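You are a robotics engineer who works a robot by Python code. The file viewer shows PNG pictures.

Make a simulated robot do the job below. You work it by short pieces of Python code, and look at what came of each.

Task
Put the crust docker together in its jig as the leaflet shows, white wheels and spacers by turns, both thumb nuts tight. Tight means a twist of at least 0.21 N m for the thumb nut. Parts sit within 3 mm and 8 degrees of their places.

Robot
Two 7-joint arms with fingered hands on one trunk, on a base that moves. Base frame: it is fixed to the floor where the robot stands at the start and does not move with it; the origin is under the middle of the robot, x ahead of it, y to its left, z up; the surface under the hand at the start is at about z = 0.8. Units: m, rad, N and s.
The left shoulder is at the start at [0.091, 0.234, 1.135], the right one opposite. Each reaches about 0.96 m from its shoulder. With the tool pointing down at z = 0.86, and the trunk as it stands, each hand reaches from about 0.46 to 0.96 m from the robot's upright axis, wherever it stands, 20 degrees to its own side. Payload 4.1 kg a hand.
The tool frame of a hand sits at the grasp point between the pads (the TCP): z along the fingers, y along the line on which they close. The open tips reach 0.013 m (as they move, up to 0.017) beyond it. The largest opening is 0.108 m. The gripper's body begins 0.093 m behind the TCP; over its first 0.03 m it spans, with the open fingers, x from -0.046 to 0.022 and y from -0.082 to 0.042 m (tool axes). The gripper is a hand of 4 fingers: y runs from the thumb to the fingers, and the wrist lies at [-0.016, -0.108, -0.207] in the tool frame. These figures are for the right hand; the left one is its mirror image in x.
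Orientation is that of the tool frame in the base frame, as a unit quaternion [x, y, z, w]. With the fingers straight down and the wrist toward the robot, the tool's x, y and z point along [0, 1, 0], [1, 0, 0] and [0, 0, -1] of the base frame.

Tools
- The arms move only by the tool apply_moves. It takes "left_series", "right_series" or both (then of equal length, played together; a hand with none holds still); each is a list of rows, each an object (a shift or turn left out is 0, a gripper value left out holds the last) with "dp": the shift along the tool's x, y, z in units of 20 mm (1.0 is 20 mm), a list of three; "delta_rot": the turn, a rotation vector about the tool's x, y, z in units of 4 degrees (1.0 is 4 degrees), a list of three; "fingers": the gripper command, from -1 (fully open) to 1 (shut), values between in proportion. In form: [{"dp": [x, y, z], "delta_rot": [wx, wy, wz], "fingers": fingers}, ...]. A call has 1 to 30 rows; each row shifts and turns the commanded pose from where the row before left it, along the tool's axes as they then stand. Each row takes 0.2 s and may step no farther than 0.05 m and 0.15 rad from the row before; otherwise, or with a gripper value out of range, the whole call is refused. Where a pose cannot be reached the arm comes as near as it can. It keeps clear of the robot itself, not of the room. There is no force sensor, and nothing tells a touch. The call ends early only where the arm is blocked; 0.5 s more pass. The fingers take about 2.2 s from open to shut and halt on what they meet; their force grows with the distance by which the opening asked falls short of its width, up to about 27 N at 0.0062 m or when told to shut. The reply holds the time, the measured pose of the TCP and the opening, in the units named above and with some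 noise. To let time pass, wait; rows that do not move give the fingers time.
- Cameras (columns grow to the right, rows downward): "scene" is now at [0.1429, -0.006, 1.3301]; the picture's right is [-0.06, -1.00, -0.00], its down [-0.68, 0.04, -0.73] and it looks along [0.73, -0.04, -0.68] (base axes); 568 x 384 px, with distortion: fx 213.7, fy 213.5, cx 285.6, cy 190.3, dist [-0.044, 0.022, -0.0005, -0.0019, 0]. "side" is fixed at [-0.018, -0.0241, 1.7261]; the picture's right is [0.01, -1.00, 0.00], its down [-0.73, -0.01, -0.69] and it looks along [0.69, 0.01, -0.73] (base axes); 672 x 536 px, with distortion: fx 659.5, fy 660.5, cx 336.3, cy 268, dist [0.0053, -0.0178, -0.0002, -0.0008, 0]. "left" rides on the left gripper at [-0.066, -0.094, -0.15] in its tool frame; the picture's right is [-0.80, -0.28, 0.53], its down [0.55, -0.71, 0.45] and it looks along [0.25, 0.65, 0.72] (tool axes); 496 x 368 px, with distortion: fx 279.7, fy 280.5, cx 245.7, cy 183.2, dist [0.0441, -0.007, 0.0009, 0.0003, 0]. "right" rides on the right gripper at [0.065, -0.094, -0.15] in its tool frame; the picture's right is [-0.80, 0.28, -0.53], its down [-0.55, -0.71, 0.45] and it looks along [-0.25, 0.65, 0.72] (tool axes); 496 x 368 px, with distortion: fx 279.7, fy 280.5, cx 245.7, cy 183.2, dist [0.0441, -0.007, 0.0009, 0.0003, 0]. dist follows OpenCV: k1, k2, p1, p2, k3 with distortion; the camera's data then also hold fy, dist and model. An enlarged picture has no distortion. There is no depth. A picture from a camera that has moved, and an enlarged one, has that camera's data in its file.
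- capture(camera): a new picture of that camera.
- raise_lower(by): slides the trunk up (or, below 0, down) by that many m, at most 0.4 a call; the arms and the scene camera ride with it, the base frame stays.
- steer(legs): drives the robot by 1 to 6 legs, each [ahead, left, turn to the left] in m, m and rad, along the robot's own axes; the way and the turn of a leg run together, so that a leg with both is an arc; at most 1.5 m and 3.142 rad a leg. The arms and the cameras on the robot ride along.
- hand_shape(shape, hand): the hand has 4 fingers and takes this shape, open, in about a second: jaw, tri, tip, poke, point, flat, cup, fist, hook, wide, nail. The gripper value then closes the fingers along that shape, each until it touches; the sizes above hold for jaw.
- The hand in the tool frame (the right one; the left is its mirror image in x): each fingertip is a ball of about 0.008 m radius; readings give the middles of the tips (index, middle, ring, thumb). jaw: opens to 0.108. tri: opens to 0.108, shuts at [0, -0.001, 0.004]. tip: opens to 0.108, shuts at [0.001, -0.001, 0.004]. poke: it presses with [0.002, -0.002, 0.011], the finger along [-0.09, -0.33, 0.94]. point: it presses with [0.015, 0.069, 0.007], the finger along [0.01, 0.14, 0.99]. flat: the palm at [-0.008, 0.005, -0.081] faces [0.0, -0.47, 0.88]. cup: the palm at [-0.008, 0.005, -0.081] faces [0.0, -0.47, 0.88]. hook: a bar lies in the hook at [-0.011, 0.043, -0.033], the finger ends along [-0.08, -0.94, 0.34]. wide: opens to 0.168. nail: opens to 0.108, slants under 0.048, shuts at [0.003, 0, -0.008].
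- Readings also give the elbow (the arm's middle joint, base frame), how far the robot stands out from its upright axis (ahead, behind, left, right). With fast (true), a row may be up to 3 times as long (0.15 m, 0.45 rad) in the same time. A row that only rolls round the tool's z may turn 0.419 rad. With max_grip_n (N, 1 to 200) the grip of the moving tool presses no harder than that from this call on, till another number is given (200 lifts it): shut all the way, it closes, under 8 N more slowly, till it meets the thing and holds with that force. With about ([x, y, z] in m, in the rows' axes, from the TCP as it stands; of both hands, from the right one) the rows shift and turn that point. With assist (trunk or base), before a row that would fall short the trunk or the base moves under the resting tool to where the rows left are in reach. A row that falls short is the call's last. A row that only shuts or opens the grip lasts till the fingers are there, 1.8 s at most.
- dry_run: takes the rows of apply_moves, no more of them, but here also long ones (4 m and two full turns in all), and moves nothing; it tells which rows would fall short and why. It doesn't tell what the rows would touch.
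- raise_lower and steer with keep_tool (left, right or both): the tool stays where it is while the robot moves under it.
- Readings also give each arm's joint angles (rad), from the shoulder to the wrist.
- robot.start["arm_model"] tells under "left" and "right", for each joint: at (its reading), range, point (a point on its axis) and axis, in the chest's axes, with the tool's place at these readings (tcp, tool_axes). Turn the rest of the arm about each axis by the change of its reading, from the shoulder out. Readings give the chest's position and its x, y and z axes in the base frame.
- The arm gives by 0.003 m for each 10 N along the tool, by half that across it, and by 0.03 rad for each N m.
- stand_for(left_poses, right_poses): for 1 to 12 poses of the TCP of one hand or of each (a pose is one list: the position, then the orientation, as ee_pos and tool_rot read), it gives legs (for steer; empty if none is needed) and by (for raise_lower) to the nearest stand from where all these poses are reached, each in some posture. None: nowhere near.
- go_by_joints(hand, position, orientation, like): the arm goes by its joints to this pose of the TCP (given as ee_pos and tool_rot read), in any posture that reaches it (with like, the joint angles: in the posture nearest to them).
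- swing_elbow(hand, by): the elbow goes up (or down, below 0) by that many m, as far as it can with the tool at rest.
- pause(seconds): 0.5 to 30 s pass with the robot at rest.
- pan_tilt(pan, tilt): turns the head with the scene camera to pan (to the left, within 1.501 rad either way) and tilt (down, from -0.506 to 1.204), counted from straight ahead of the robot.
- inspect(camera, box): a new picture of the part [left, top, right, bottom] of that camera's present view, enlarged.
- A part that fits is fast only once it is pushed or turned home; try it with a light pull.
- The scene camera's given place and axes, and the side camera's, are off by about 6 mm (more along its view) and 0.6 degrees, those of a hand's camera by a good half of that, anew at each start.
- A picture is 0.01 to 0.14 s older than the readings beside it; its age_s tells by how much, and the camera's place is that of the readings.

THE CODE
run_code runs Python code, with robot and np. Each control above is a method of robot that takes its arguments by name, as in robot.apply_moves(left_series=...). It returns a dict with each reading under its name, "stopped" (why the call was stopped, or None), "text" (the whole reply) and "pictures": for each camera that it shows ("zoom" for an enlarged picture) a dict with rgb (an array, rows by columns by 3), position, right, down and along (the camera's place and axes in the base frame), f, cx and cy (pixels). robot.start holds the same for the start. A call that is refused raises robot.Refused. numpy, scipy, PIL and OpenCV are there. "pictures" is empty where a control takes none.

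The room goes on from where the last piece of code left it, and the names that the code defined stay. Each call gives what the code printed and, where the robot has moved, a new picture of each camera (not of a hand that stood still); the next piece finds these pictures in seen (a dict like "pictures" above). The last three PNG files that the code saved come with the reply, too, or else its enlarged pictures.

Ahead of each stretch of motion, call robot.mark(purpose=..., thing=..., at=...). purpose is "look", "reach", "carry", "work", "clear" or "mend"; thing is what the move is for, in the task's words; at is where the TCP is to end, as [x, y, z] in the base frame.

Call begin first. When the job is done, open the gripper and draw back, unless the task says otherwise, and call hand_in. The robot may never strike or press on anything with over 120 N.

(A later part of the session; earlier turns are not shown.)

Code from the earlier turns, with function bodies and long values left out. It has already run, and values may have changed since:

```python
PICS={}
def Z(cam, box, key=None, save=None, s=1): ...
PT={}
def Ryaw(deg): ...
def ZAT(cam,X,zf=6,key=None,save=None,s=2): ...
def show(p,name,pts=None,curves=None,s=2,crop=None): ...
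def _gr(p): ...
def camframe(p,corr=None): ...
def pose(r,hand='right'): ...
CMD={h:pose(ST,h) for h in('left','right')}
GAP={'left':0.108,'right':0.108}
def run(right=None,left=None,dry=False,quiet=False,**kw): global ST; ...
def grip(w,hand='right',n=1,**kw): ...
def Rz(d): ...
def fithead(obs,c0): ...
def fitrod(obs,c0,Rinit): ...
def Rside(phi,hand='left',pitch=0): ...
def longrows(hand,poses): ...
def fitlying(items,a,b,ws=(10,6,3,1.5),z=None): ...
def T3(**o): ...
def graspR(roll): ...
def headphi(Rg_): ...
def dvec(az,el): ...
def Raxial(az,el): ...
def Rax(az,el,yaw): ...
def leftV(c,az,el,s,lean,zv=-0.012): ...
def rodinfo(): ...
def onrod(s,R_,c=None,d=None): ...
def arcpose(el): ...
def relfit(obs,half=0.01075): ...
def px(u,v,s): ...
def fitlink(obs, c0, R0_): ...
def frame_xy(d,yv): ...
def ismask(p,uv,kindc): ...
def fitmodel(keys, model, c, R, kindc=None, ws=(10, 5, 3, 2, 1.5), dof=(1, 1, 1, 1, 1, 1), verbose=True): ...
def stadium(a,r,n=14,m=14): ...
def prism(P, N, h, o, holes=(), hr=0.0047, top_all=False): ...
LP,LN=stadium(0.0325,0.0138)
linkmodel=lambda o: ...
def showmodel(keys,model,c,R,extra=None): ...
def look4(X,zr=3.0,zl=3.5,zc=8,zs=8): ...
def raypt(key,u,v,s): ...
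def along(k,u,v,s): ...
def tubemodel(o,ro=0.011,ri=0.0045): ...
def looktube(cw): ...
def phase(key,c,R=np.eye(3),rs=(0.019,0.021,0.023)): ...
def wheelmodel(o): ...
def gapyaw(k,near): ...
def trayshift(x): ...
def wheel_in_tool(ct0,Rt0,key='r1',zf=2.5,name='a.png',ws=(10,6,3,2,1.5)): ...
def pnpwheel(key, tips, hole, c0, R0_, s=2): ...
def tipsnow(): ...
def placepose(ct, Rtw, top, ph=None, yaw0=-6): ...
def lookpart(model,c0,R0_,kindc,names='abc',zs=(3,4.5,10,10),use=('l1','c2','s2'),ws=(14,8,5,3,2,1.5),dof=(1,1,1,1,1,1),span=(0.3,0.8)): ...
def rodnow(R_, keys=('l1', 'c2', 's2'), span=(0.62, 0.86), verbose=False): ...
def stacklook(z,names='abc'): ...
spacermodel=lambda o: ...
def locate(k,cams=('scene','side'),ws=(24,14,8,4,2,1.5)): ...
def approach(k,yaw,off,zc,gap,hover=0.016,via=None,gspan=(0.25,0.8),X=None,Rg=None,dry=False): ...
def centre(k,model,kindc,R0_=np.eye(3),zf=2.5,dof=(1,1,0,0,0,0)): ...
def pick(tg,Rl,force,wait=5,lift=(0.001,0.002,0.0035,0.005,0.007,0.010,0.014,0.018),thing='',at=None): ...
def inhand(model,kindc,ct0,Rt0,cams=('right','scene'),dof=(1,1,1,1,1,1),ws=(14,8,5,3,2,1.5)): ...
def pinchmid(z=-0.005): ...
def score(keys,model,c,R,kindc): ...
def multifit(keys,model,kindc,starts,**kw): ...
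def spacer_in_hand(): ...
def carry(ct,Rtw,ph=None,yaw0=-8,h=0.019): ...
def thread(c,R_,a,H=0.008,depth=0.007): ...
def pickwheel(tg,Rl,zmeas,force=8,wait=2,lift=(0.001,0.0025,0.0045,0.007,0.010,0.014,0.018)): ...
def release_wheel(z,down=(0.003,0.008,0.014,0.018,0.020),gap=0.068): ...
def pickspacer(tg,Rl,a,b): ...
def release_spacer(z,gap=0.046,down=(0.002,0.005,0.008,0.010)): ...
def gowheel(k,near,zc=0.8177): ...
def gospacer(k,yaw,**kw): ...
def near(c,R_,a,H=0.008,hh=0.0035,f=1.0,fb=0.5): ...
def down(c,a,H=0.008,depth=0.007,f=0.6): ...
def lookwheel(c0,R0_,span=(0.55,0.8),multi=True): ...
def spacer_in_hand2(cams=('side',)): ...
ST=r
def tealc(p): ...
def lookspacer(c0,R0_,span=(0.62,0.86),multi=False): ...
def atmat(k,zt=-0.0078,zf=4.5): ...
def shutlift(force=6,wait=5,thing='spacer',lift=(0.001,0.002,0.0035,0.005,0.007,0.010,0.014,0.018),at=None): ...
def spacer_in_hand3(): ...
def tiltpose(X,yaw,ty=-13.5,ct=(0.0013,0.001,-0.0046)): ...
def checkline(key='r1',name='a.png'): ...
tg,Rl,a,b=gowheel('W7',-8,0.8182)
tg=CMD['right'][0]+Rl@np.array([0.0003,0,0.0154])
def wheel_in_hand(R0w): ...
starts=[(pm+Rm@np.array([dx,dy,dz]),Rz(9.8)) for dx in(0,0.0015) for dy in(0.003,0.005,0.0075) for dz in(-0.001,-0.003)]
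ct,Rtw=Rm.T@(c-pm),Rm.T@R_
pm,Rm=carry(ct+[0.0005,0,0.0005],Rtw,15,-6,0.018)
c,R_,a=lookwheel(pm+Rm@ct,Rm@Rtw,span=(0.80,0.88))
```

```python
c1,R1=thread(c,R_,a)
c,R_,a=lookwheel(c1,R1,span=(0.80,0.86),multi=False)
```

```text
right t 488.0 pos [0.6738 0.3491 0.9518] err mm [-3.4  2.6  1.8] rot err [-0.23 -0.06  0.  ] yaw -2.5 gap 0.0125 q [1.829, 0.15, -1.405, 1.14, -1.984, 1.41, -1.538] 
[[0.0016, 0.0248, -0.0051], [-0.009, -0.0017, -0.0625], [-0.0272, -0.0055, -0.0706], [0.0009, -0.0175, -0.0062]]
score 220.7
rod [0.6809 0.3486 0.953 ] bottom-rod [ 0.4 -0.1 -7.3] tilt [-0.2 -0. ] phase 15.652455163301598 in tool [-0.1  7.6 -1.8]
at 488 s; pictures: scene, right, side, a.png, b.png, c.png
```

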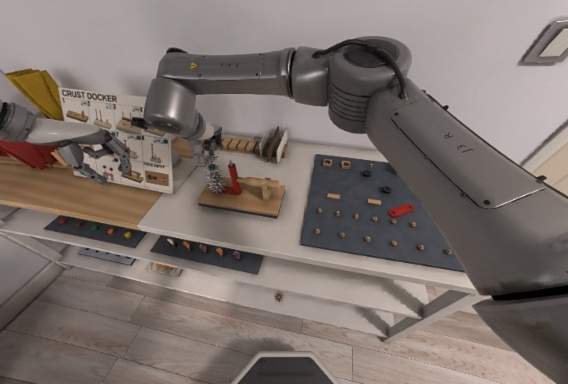

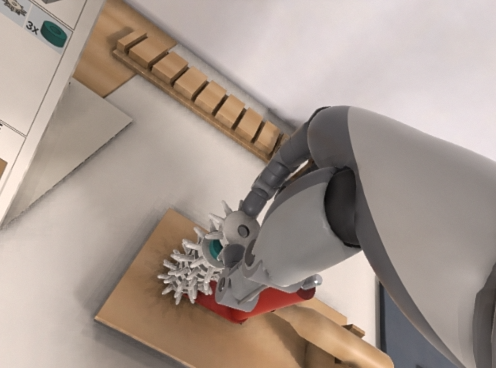

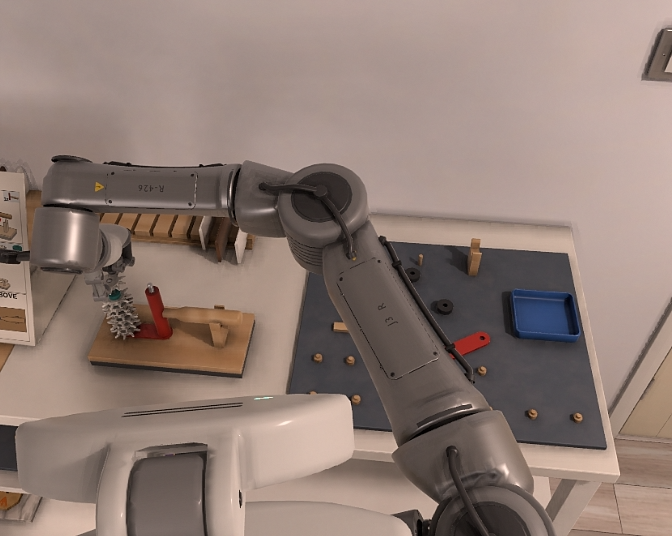

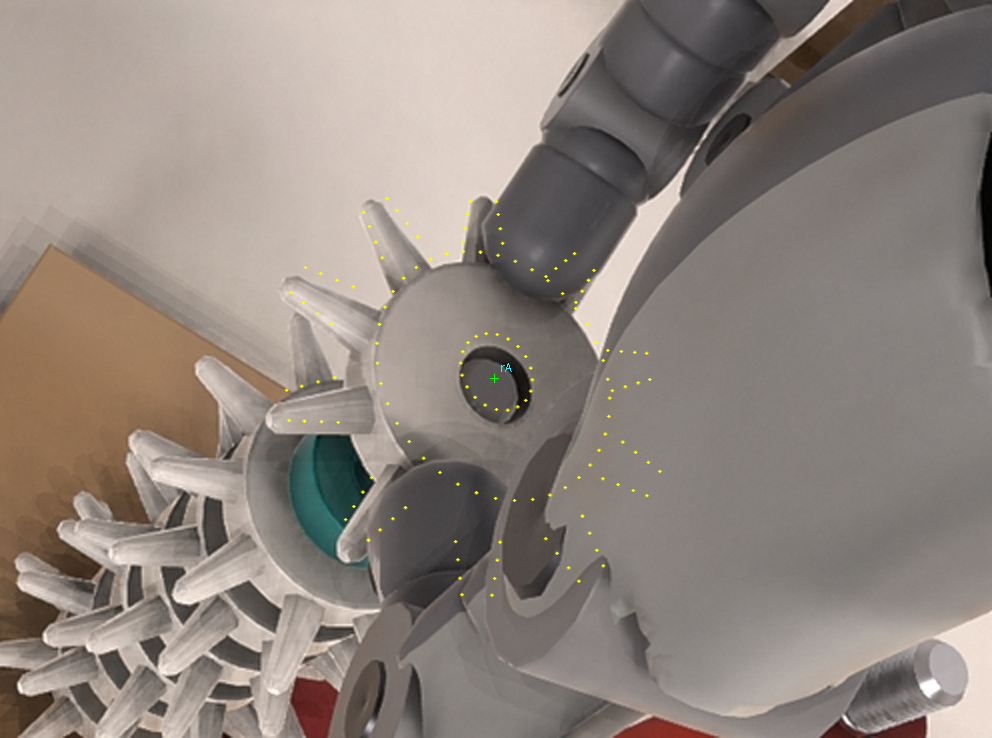

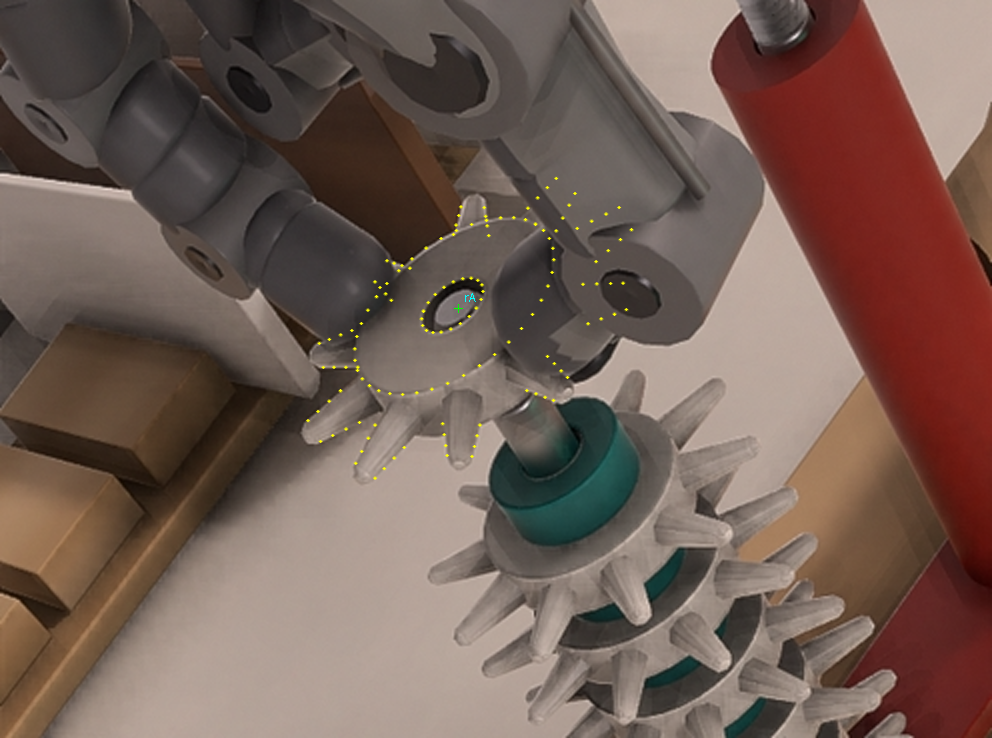

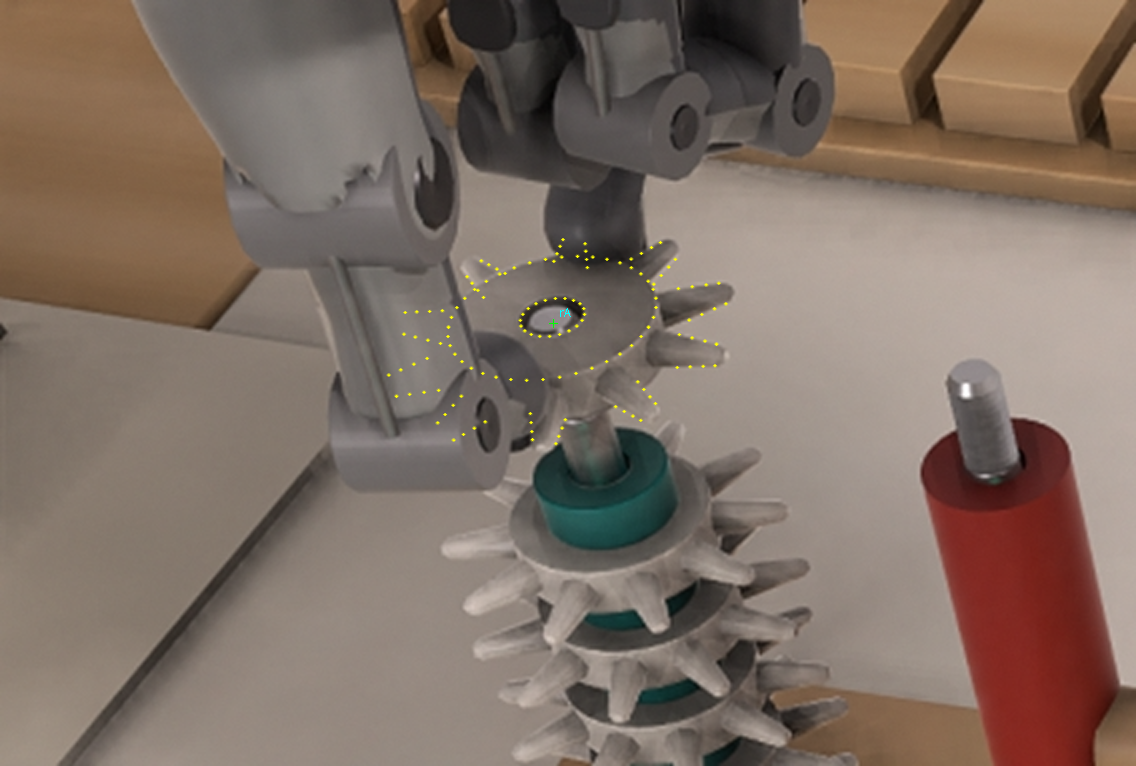

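```python
p0,Rc0=CMD['right']
r=run(right=[(p0+[-0.0004,0,-d],Rc0,0.0) for d in(0.002,0.005,0.0075,0.009,0.010)]); print(r['right_fingertips'])
robot.mark(purpose='clear',thing='white wheel',at=[float(x) for x in p0+[0,0,-0.010]])
grip(0.072); X=stacklook(0.9335)
c,R_=fitmodel(['l1','c2','s2'],wheelmodel,X,Rz(phase('c2',X)),None,ws=(8,5,3,2,1.5),dof=(1,1,1,1,1,1)); print(np.degrees(R_[:2,2]),np.degrees(np.arctan2(R_[1,0],R_[0,0]))%36)
print(PT['L2l'],PT['L2r'])
```

```text
right t 489.4 pos [0.6769 0.3488 0.9398] err mm [ 0.1  2.3 -0.2] rot err [-0.14  0.02  0.01] yaw -2.5 gap 0.0125 q [1.815, 0.141, -1.415, 1.138, -1.993, 1.4, -1.529] 
[[0.0016, 0.0248, -0.0051], [-0.009, -0.0017, -0.0625], [-0.0272, -0.0055, -0.0706], [0.0009, -0.0175, -0.0062]]
right t 490.6 pos [0.6771 0.3488 0.94  ] err mm [0.3 2.3 0. ] rot err [-0.23 -0.06  0.  ] yaw -2.5 gap 0.0715 q [1.815, 0.141, -1.415, 1.138, -1.993, 1.4, -1.529] 
[[-0.0001, 0.0439, 0.0037], [-0.0094, -0.0044, -0.0507], [-0.0261, -0.0076, -0.0601], [-0.0051, -0.0442, 0.0026]]
c [0.6807 0.3487 0.9333] n [('left', 133), ('scene', 128), ('side', 124)] med res 0.26
[ 0.1059 -0.3768] 19.119639526701633
[ 0.6541 -0.2077  0.8149] [ 0.6839 -0.2653  0.815 ]
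at 491 s; pictures: scene, right, side, a.png, b.png
```

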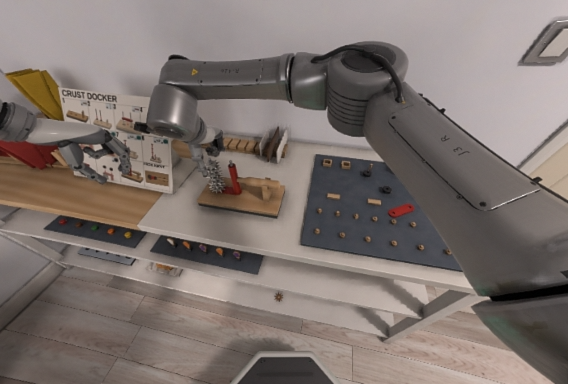

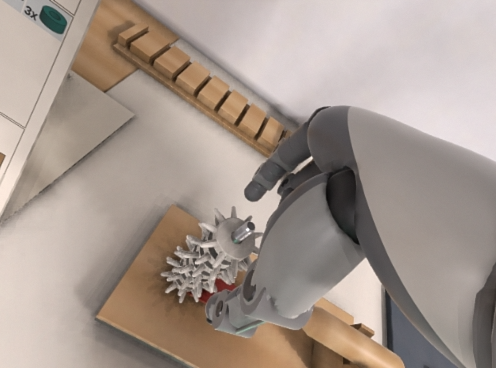

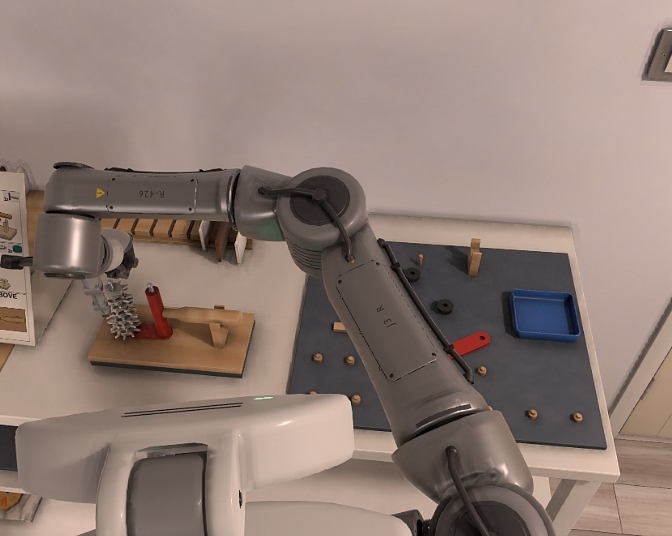

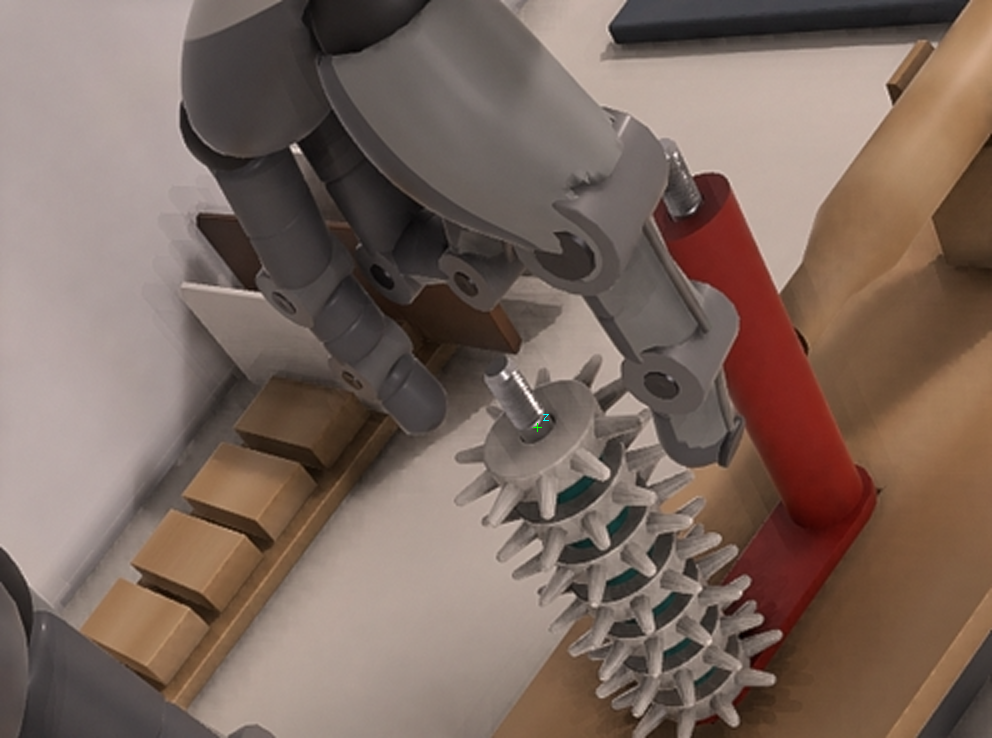

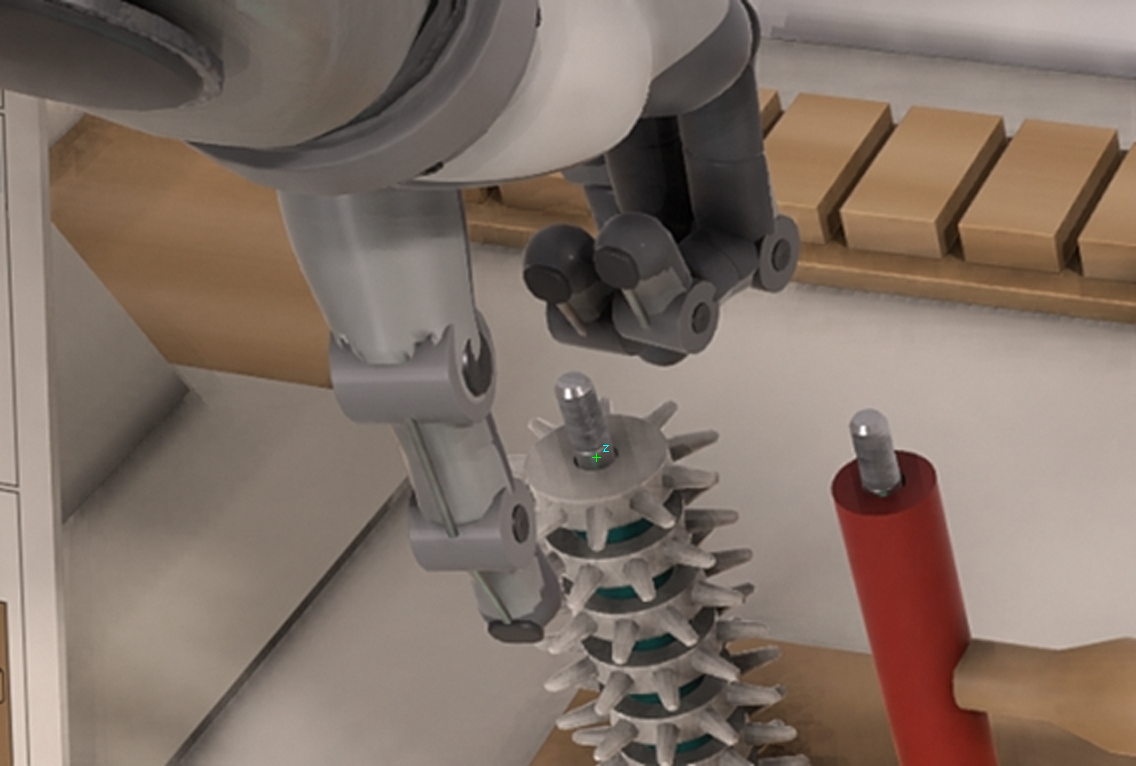

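```python
print(LP.max(0),LP.min(0))
cL=(PT['L2l']+PT['L2r'])/2; cL[2]=0.816
p=ZAT('scene',[cL+[-0.015,0,0]],7,'c3')
d=PT['L2l']-PT['L2r']; az=np.degrees(np.arctan2(d[1],d[0]))
for keys in(['c3'],['sideL2'],['c3','sideL2']):
    c,R_=fitmodel(keys,linkmodel,cL,Rz(az),'red',ws=(12,8,4,2,1.5),dof=(1,1,0,0,0,1)); print(np.degrees(np.arctan2(R_[1,0],R_[0,0])))
cL,RL=c,R_; yawL=np.degrees(np.arctan2(R_[1,0],R_[0,0]))-90
show(p,'a.png',{'p1':np.array([0.616,-0.256,0.821]),'p2':np.array([0.620,-0.202,0.821])},[c+linkmodel(R_.T@(camframe(p)[0]-c))[0]@R_.T])
for yw in(yawL,yawL-180):
    r=robot.dry_run(right_series=longrows('right',[(CMD['right'][0]+[0,0,0.06],CMD['right'][1]),(cL+[0,0,0.13],yw),(cL+[0,0,-0.009],yw)])); print(yw,r['text'])
print(robot.start['arm_model']['right'])
```

```text
[0.0462 0.0138] [-0.0462 -0.0138]
c [ 0.6683 -0.2362  0.816 ] n [('scene', 119)] med res 0.25
117.43006469184252
c [ 0.668 -0.236  0.816] n [('side', 113)] med res 0.27
117.42699953795875
c [ 0.6681 -0.236   0.816 ] n [('scene', 116), ('side', 113)] med res 0.26
117.43000273884991
27.430002738849907 every row is in reach
right fingertips at the last pose, as now bent (base frame): [[0.706, -0.214, 0.805], [0.667, -0.244, 0.86], [0.672, -0.261, 0.869], [0.63, -0.259, 0.806]]
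-152.5699972611501 every row is in reach
right fingertips at the last pose, as now bent (base frame): [[0.627, -0.254, 0.805], [0.666, -0.224, 0.86], [0.661, -0.206, 0.869], [0.703, -0.209, 0.806]]
{'at': [1.12137, 1.21824, -0.46949, 1.80764, -1.91323, 1.64969, -2.448], 'range': [[-1.15192, 2.96706], [-0.40143, 2.56563], [-2.56563, 2.56563], [0.03491, 2.51327], [-2.86234, 2.86234], [-2.00713, 2.00713], [-3.00197, 3.00197]], 'point': [[0.0652, -0.165, 0.0007], [0.0847, -0.235, 0.0126], [0.1475, -0.3311, 0.0109], [0.3165, -0.5411, 0.0241], [0.3978, -0.496, 0.0834], [0.4905, -0.3028, 0.1766], [0.5239, -0.3028, 0.1329]], 'axis': [[-0.0013, -0.9552, 0.2961], [-0.4307, -0.2667, -0.8622], [0.5471, -0.837, -0.0144], [-0.4452, -0.3055, 0.8417], [0.5607, 0.6378, 0.5281], [-0.5081, 0.7686, -0.3887], [0.6076, 0.0, -0.7943]], 'slides': [False, False, False, False, False, False, False], 'tcp': [0.6002, -0.2866, -0.0296], 'tool_axes': [[-0.0005, 1.0, -0.0004], [1.0, 0.0005, 0.0072], [0.0072, -0.0004, -1.0]]}
at 491 s; pictures: scene, side, a.png
```

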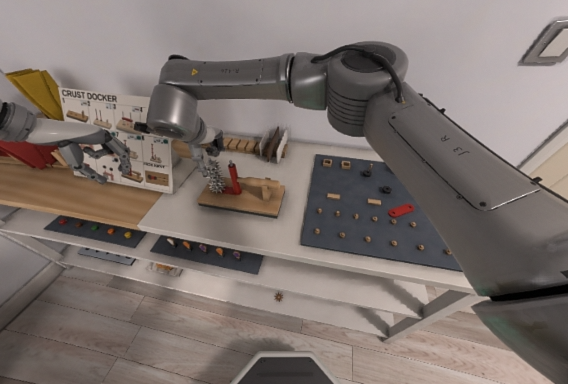

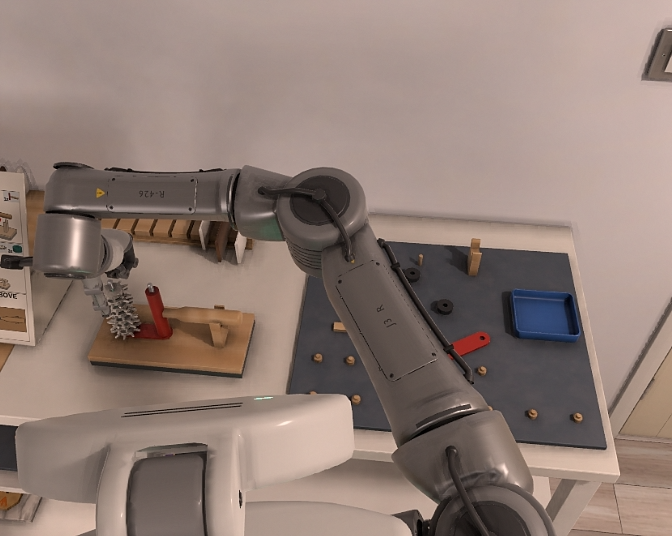

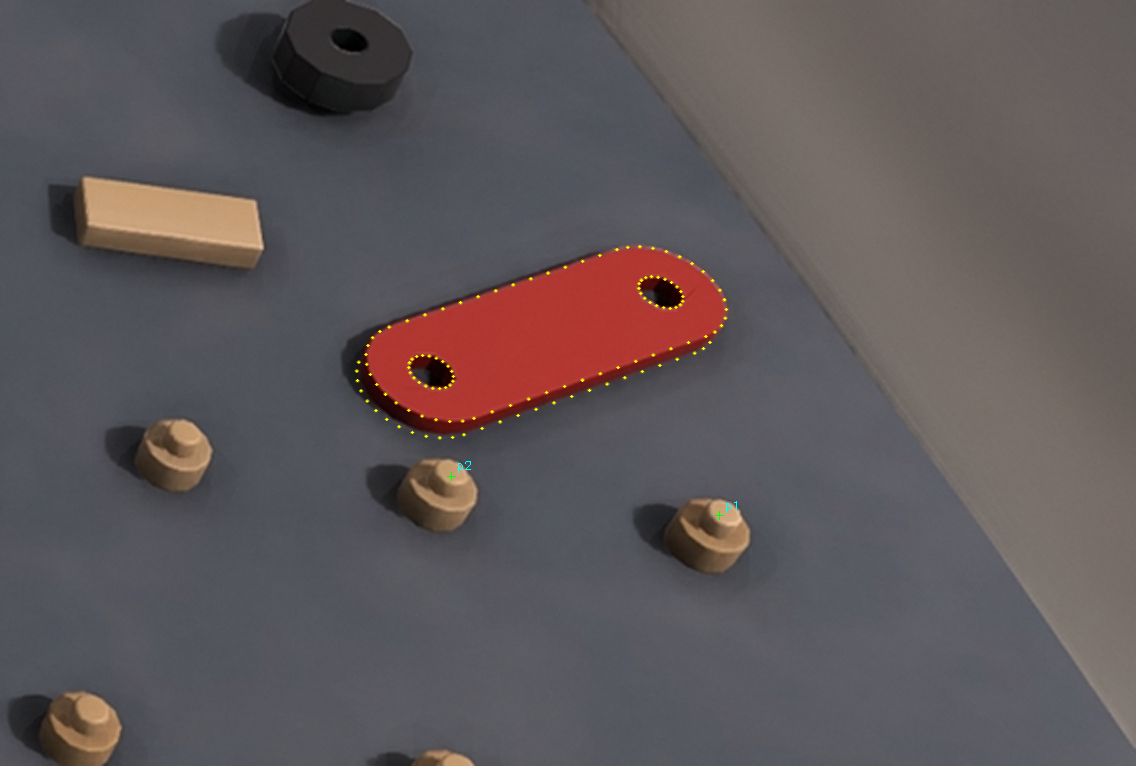

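```python
import inspect
from PIL import Image
for cam in ['scene','side']:
    r=robot.capture(camera=cam); PICS[cam+'_full']=r['pictures'][cam]
    im=Image.fromarray(np.array(r['pictures'][cam]['rgb']).astype('uint8')); im=im.resize((im.width*2,im.height*2),Image.LANCZOS); im.save(cam+'.png')
print(r['text'])
print(cL,RL,CMD['right'],GAP)
```

```text
taken
[ 0.6681 -0.236   0.816 ] [[-0.4607 -0.8876  0.    ]
 [ 0.8876 -0.4607 -0.    ]
 [ 0.     -0.      1.    ]] (array([0.6768, 0.3465, 0.94  ]), array([[ 0.0434,  0.9989,  0.0174],
       [ 0.9965, -0.0445,  0.0714],
       [ 0.0721,  0.0143, -0.9973]])) {'left': 0.03, 'right': 0.072}
at 491 s; pictures: scene.png, side.png
```

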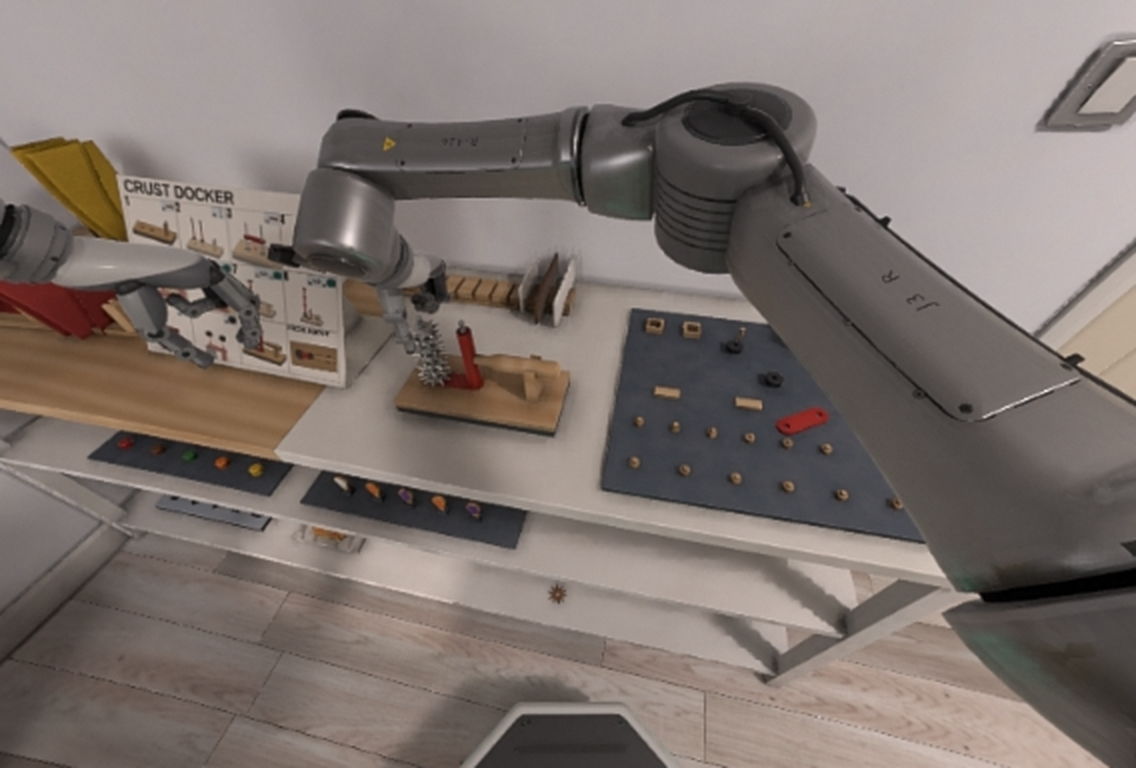

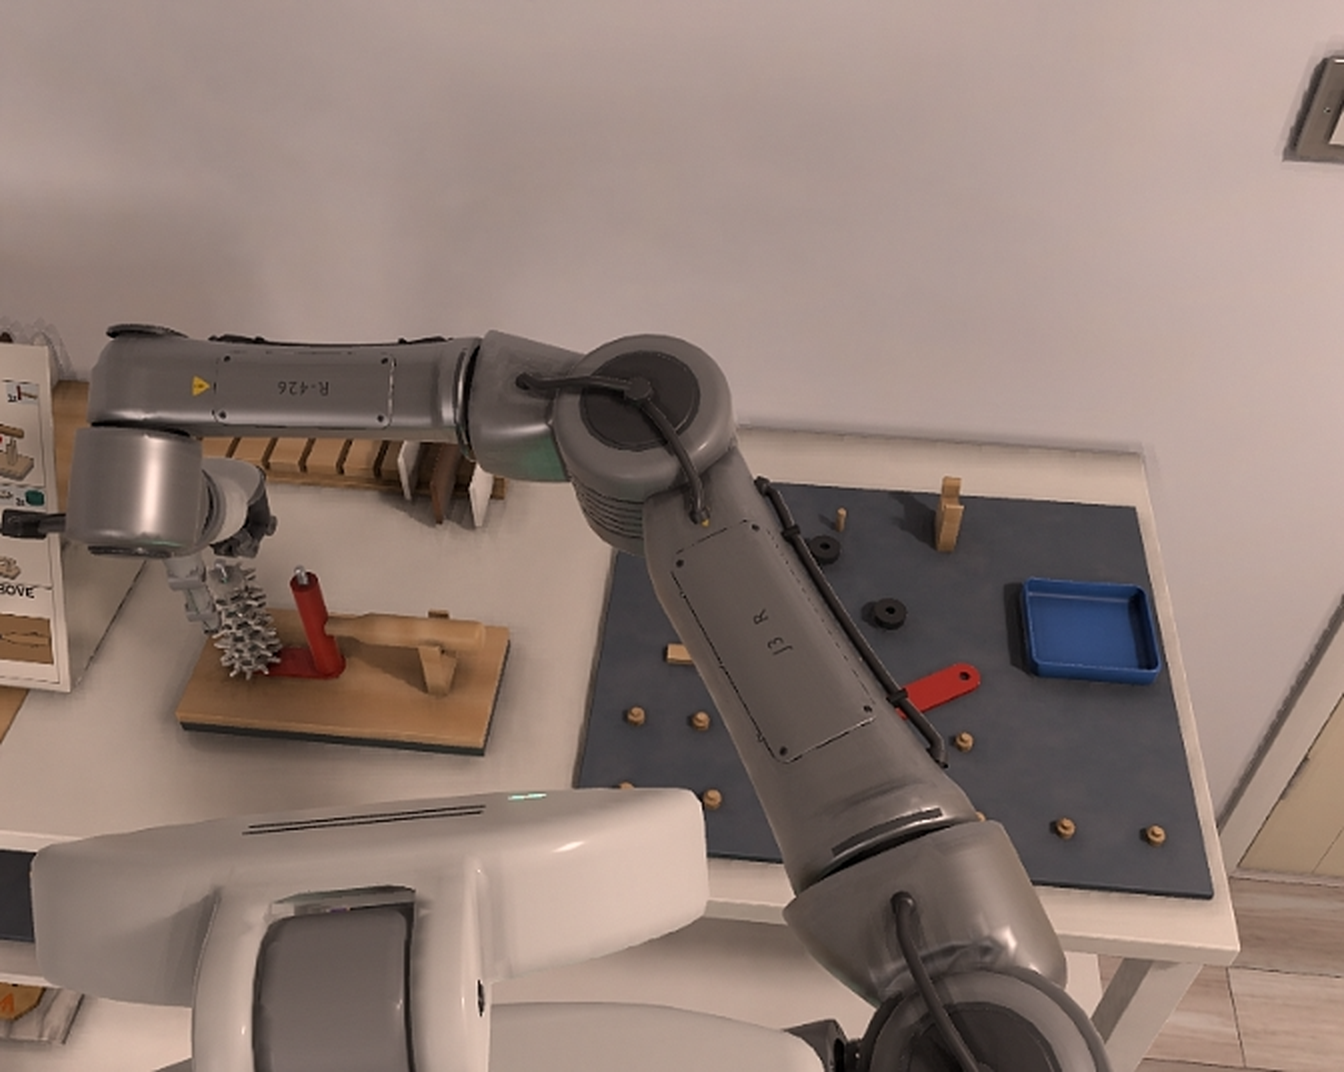

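```python
p=robot.start['pictures']['scene']
im=Image.fromarray(np.array(p['rgb']).astype('uint8')); im=im.resize((im.width*2,im.height*2),Image.LANCZOS); im.save('a.png')
Z('scene',[278-35,297-24,278+35,297+24],'tmp','b.png',1)
p=robot.start['pictures']['side']
im=Image.fromarray(np.array(p['rgb']).astype('uint8')); im=im.resize((im.width*2,im.height*2),Image.LANCZOS); im.save('c.png')
```

```text
at 491 s; pictures: a.png, b.png, c.png
```

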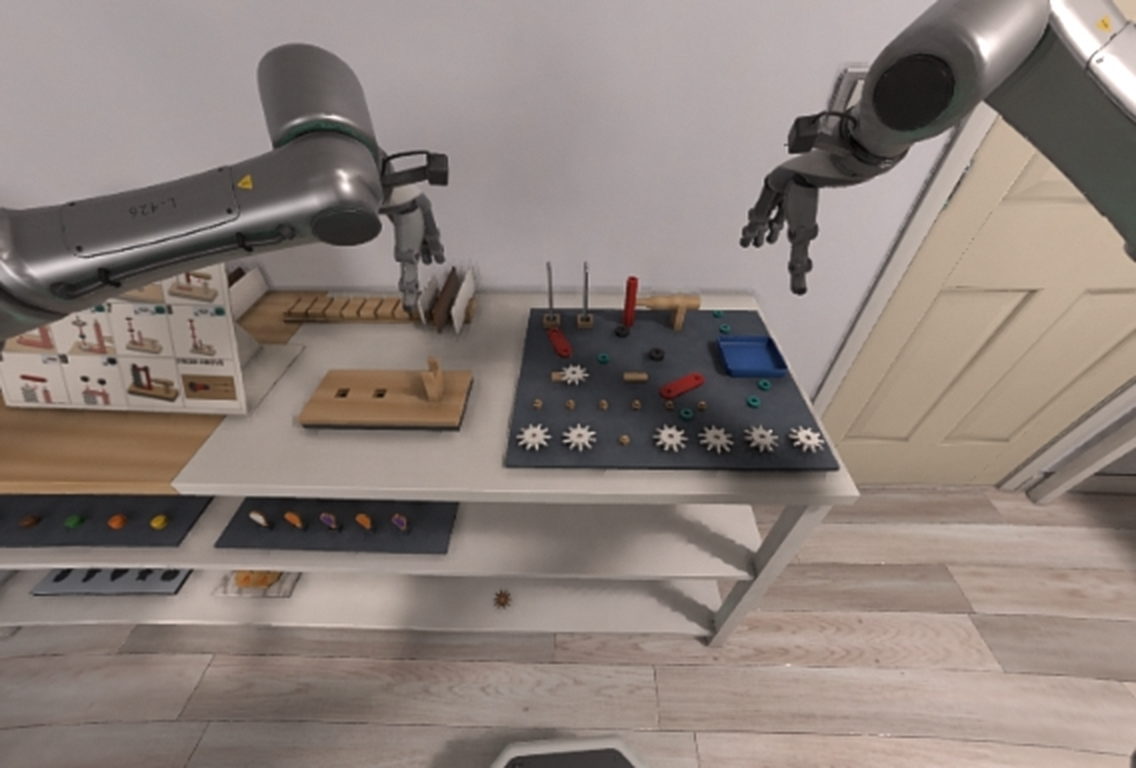

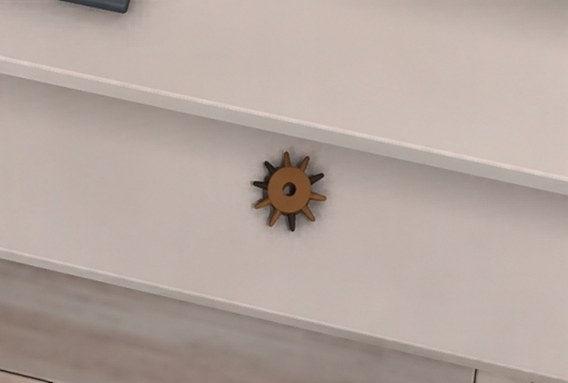

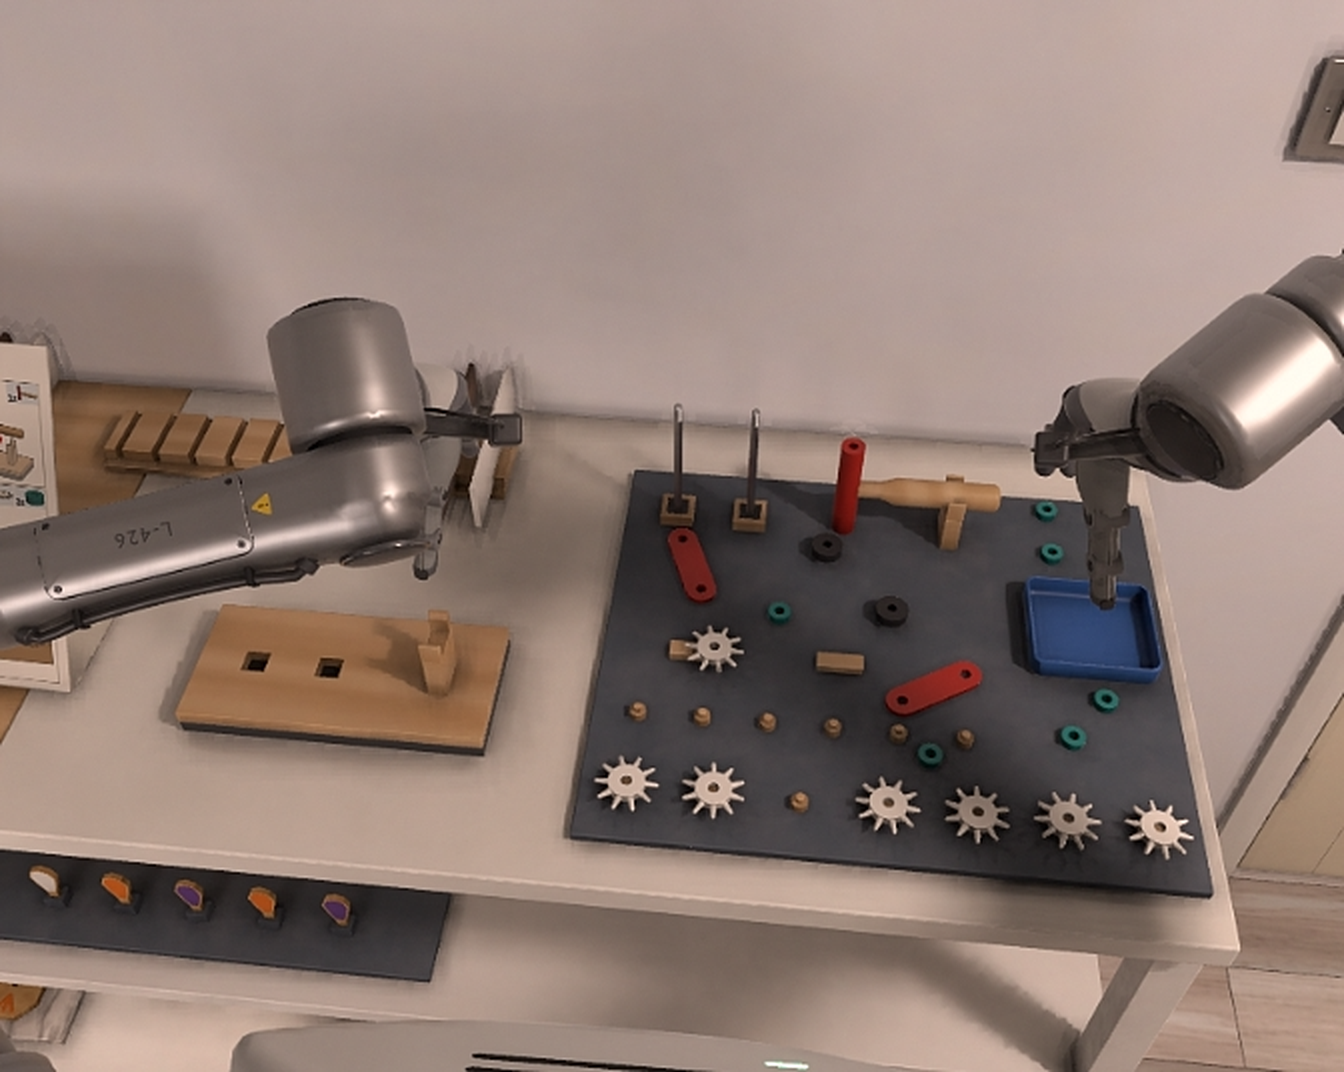

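```python
PT['L2']=np.array(cL)
robot.mark(purpose='reach',thing='second link',at=[0.668,-0.236,0.81])
p0,Rc0=CMD['right']
mid=np.array([0.675,0.05,1.03])
tg,Rl=approach('L2',yawL,(0.001,-0.001),0.8082,0.036,hover=0.018,via=[(np.array([0.677,0.30,1.03]),Ryaw(0),0.06)],gspan=(0.3,0.8),dry=True)
print(tg)
```

```text
20 rows: every row is in reach
right fingertips at the last pose, as now bent (base frame): [[0.709, -0.216, 0.823], [0.671, -0.246, 0.878], [0.675, -0.263, 0.887], [0.633, -0.261, 0.824]]
[ 0.6717 -0.2382  0.8067]
at 491 s; pictures: scene, side
```

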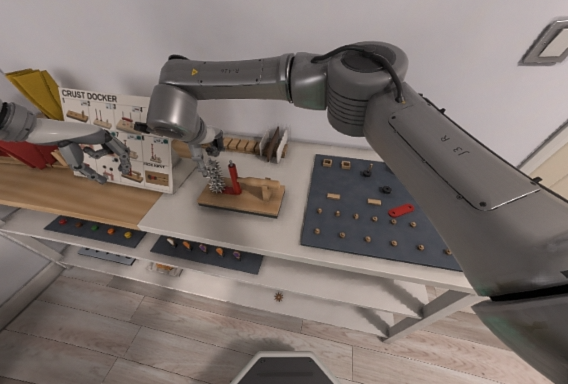

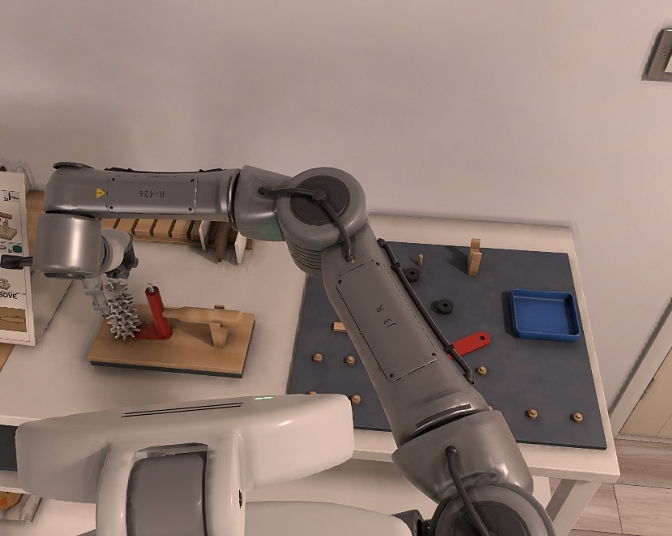

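```python
tg,Rl=approach('L2',yawL,(0.001,-0.001),0.8082,0.036,hover=0.018,gspan=(0.35,0.85))
a,b=centre('L2',linkmodel,'red',RL,zf=2.0,dof=(1,1,0,0,0,1))
ZAT('scene',[cL],6,'c2','b.png'); ZAT('side',[cL],5,'s2','c.png')
```

```text
right t 495.4 pos [ 0.6697 -0.2363  0.8263] err mm [-2.   1.9  1.6] rot err [-0.2   0.12 -0.26] yaw 27.2 gap 0.0363 q [1.215, 1.581, -1.566, 1.897, -1.768, 0.492, -2.765] 
[[0.0012, 0.0257, -0.0082], [-0.0094, -0.0044, -0.0507], [-0.0275, -0.0075, -0.0591], [-0.0011, -0.0268, -0.0091]]
c [ 0.6673 -0.2357  0.816 ] n [('right', 67)] med res 0.24
in tool by hand cam [ 1.7 -1.8 10.3] by FK [ 1.  -1.3 10.3]
at 495 s; pictures: scene, right, side, a.png, b.png, c.png
```

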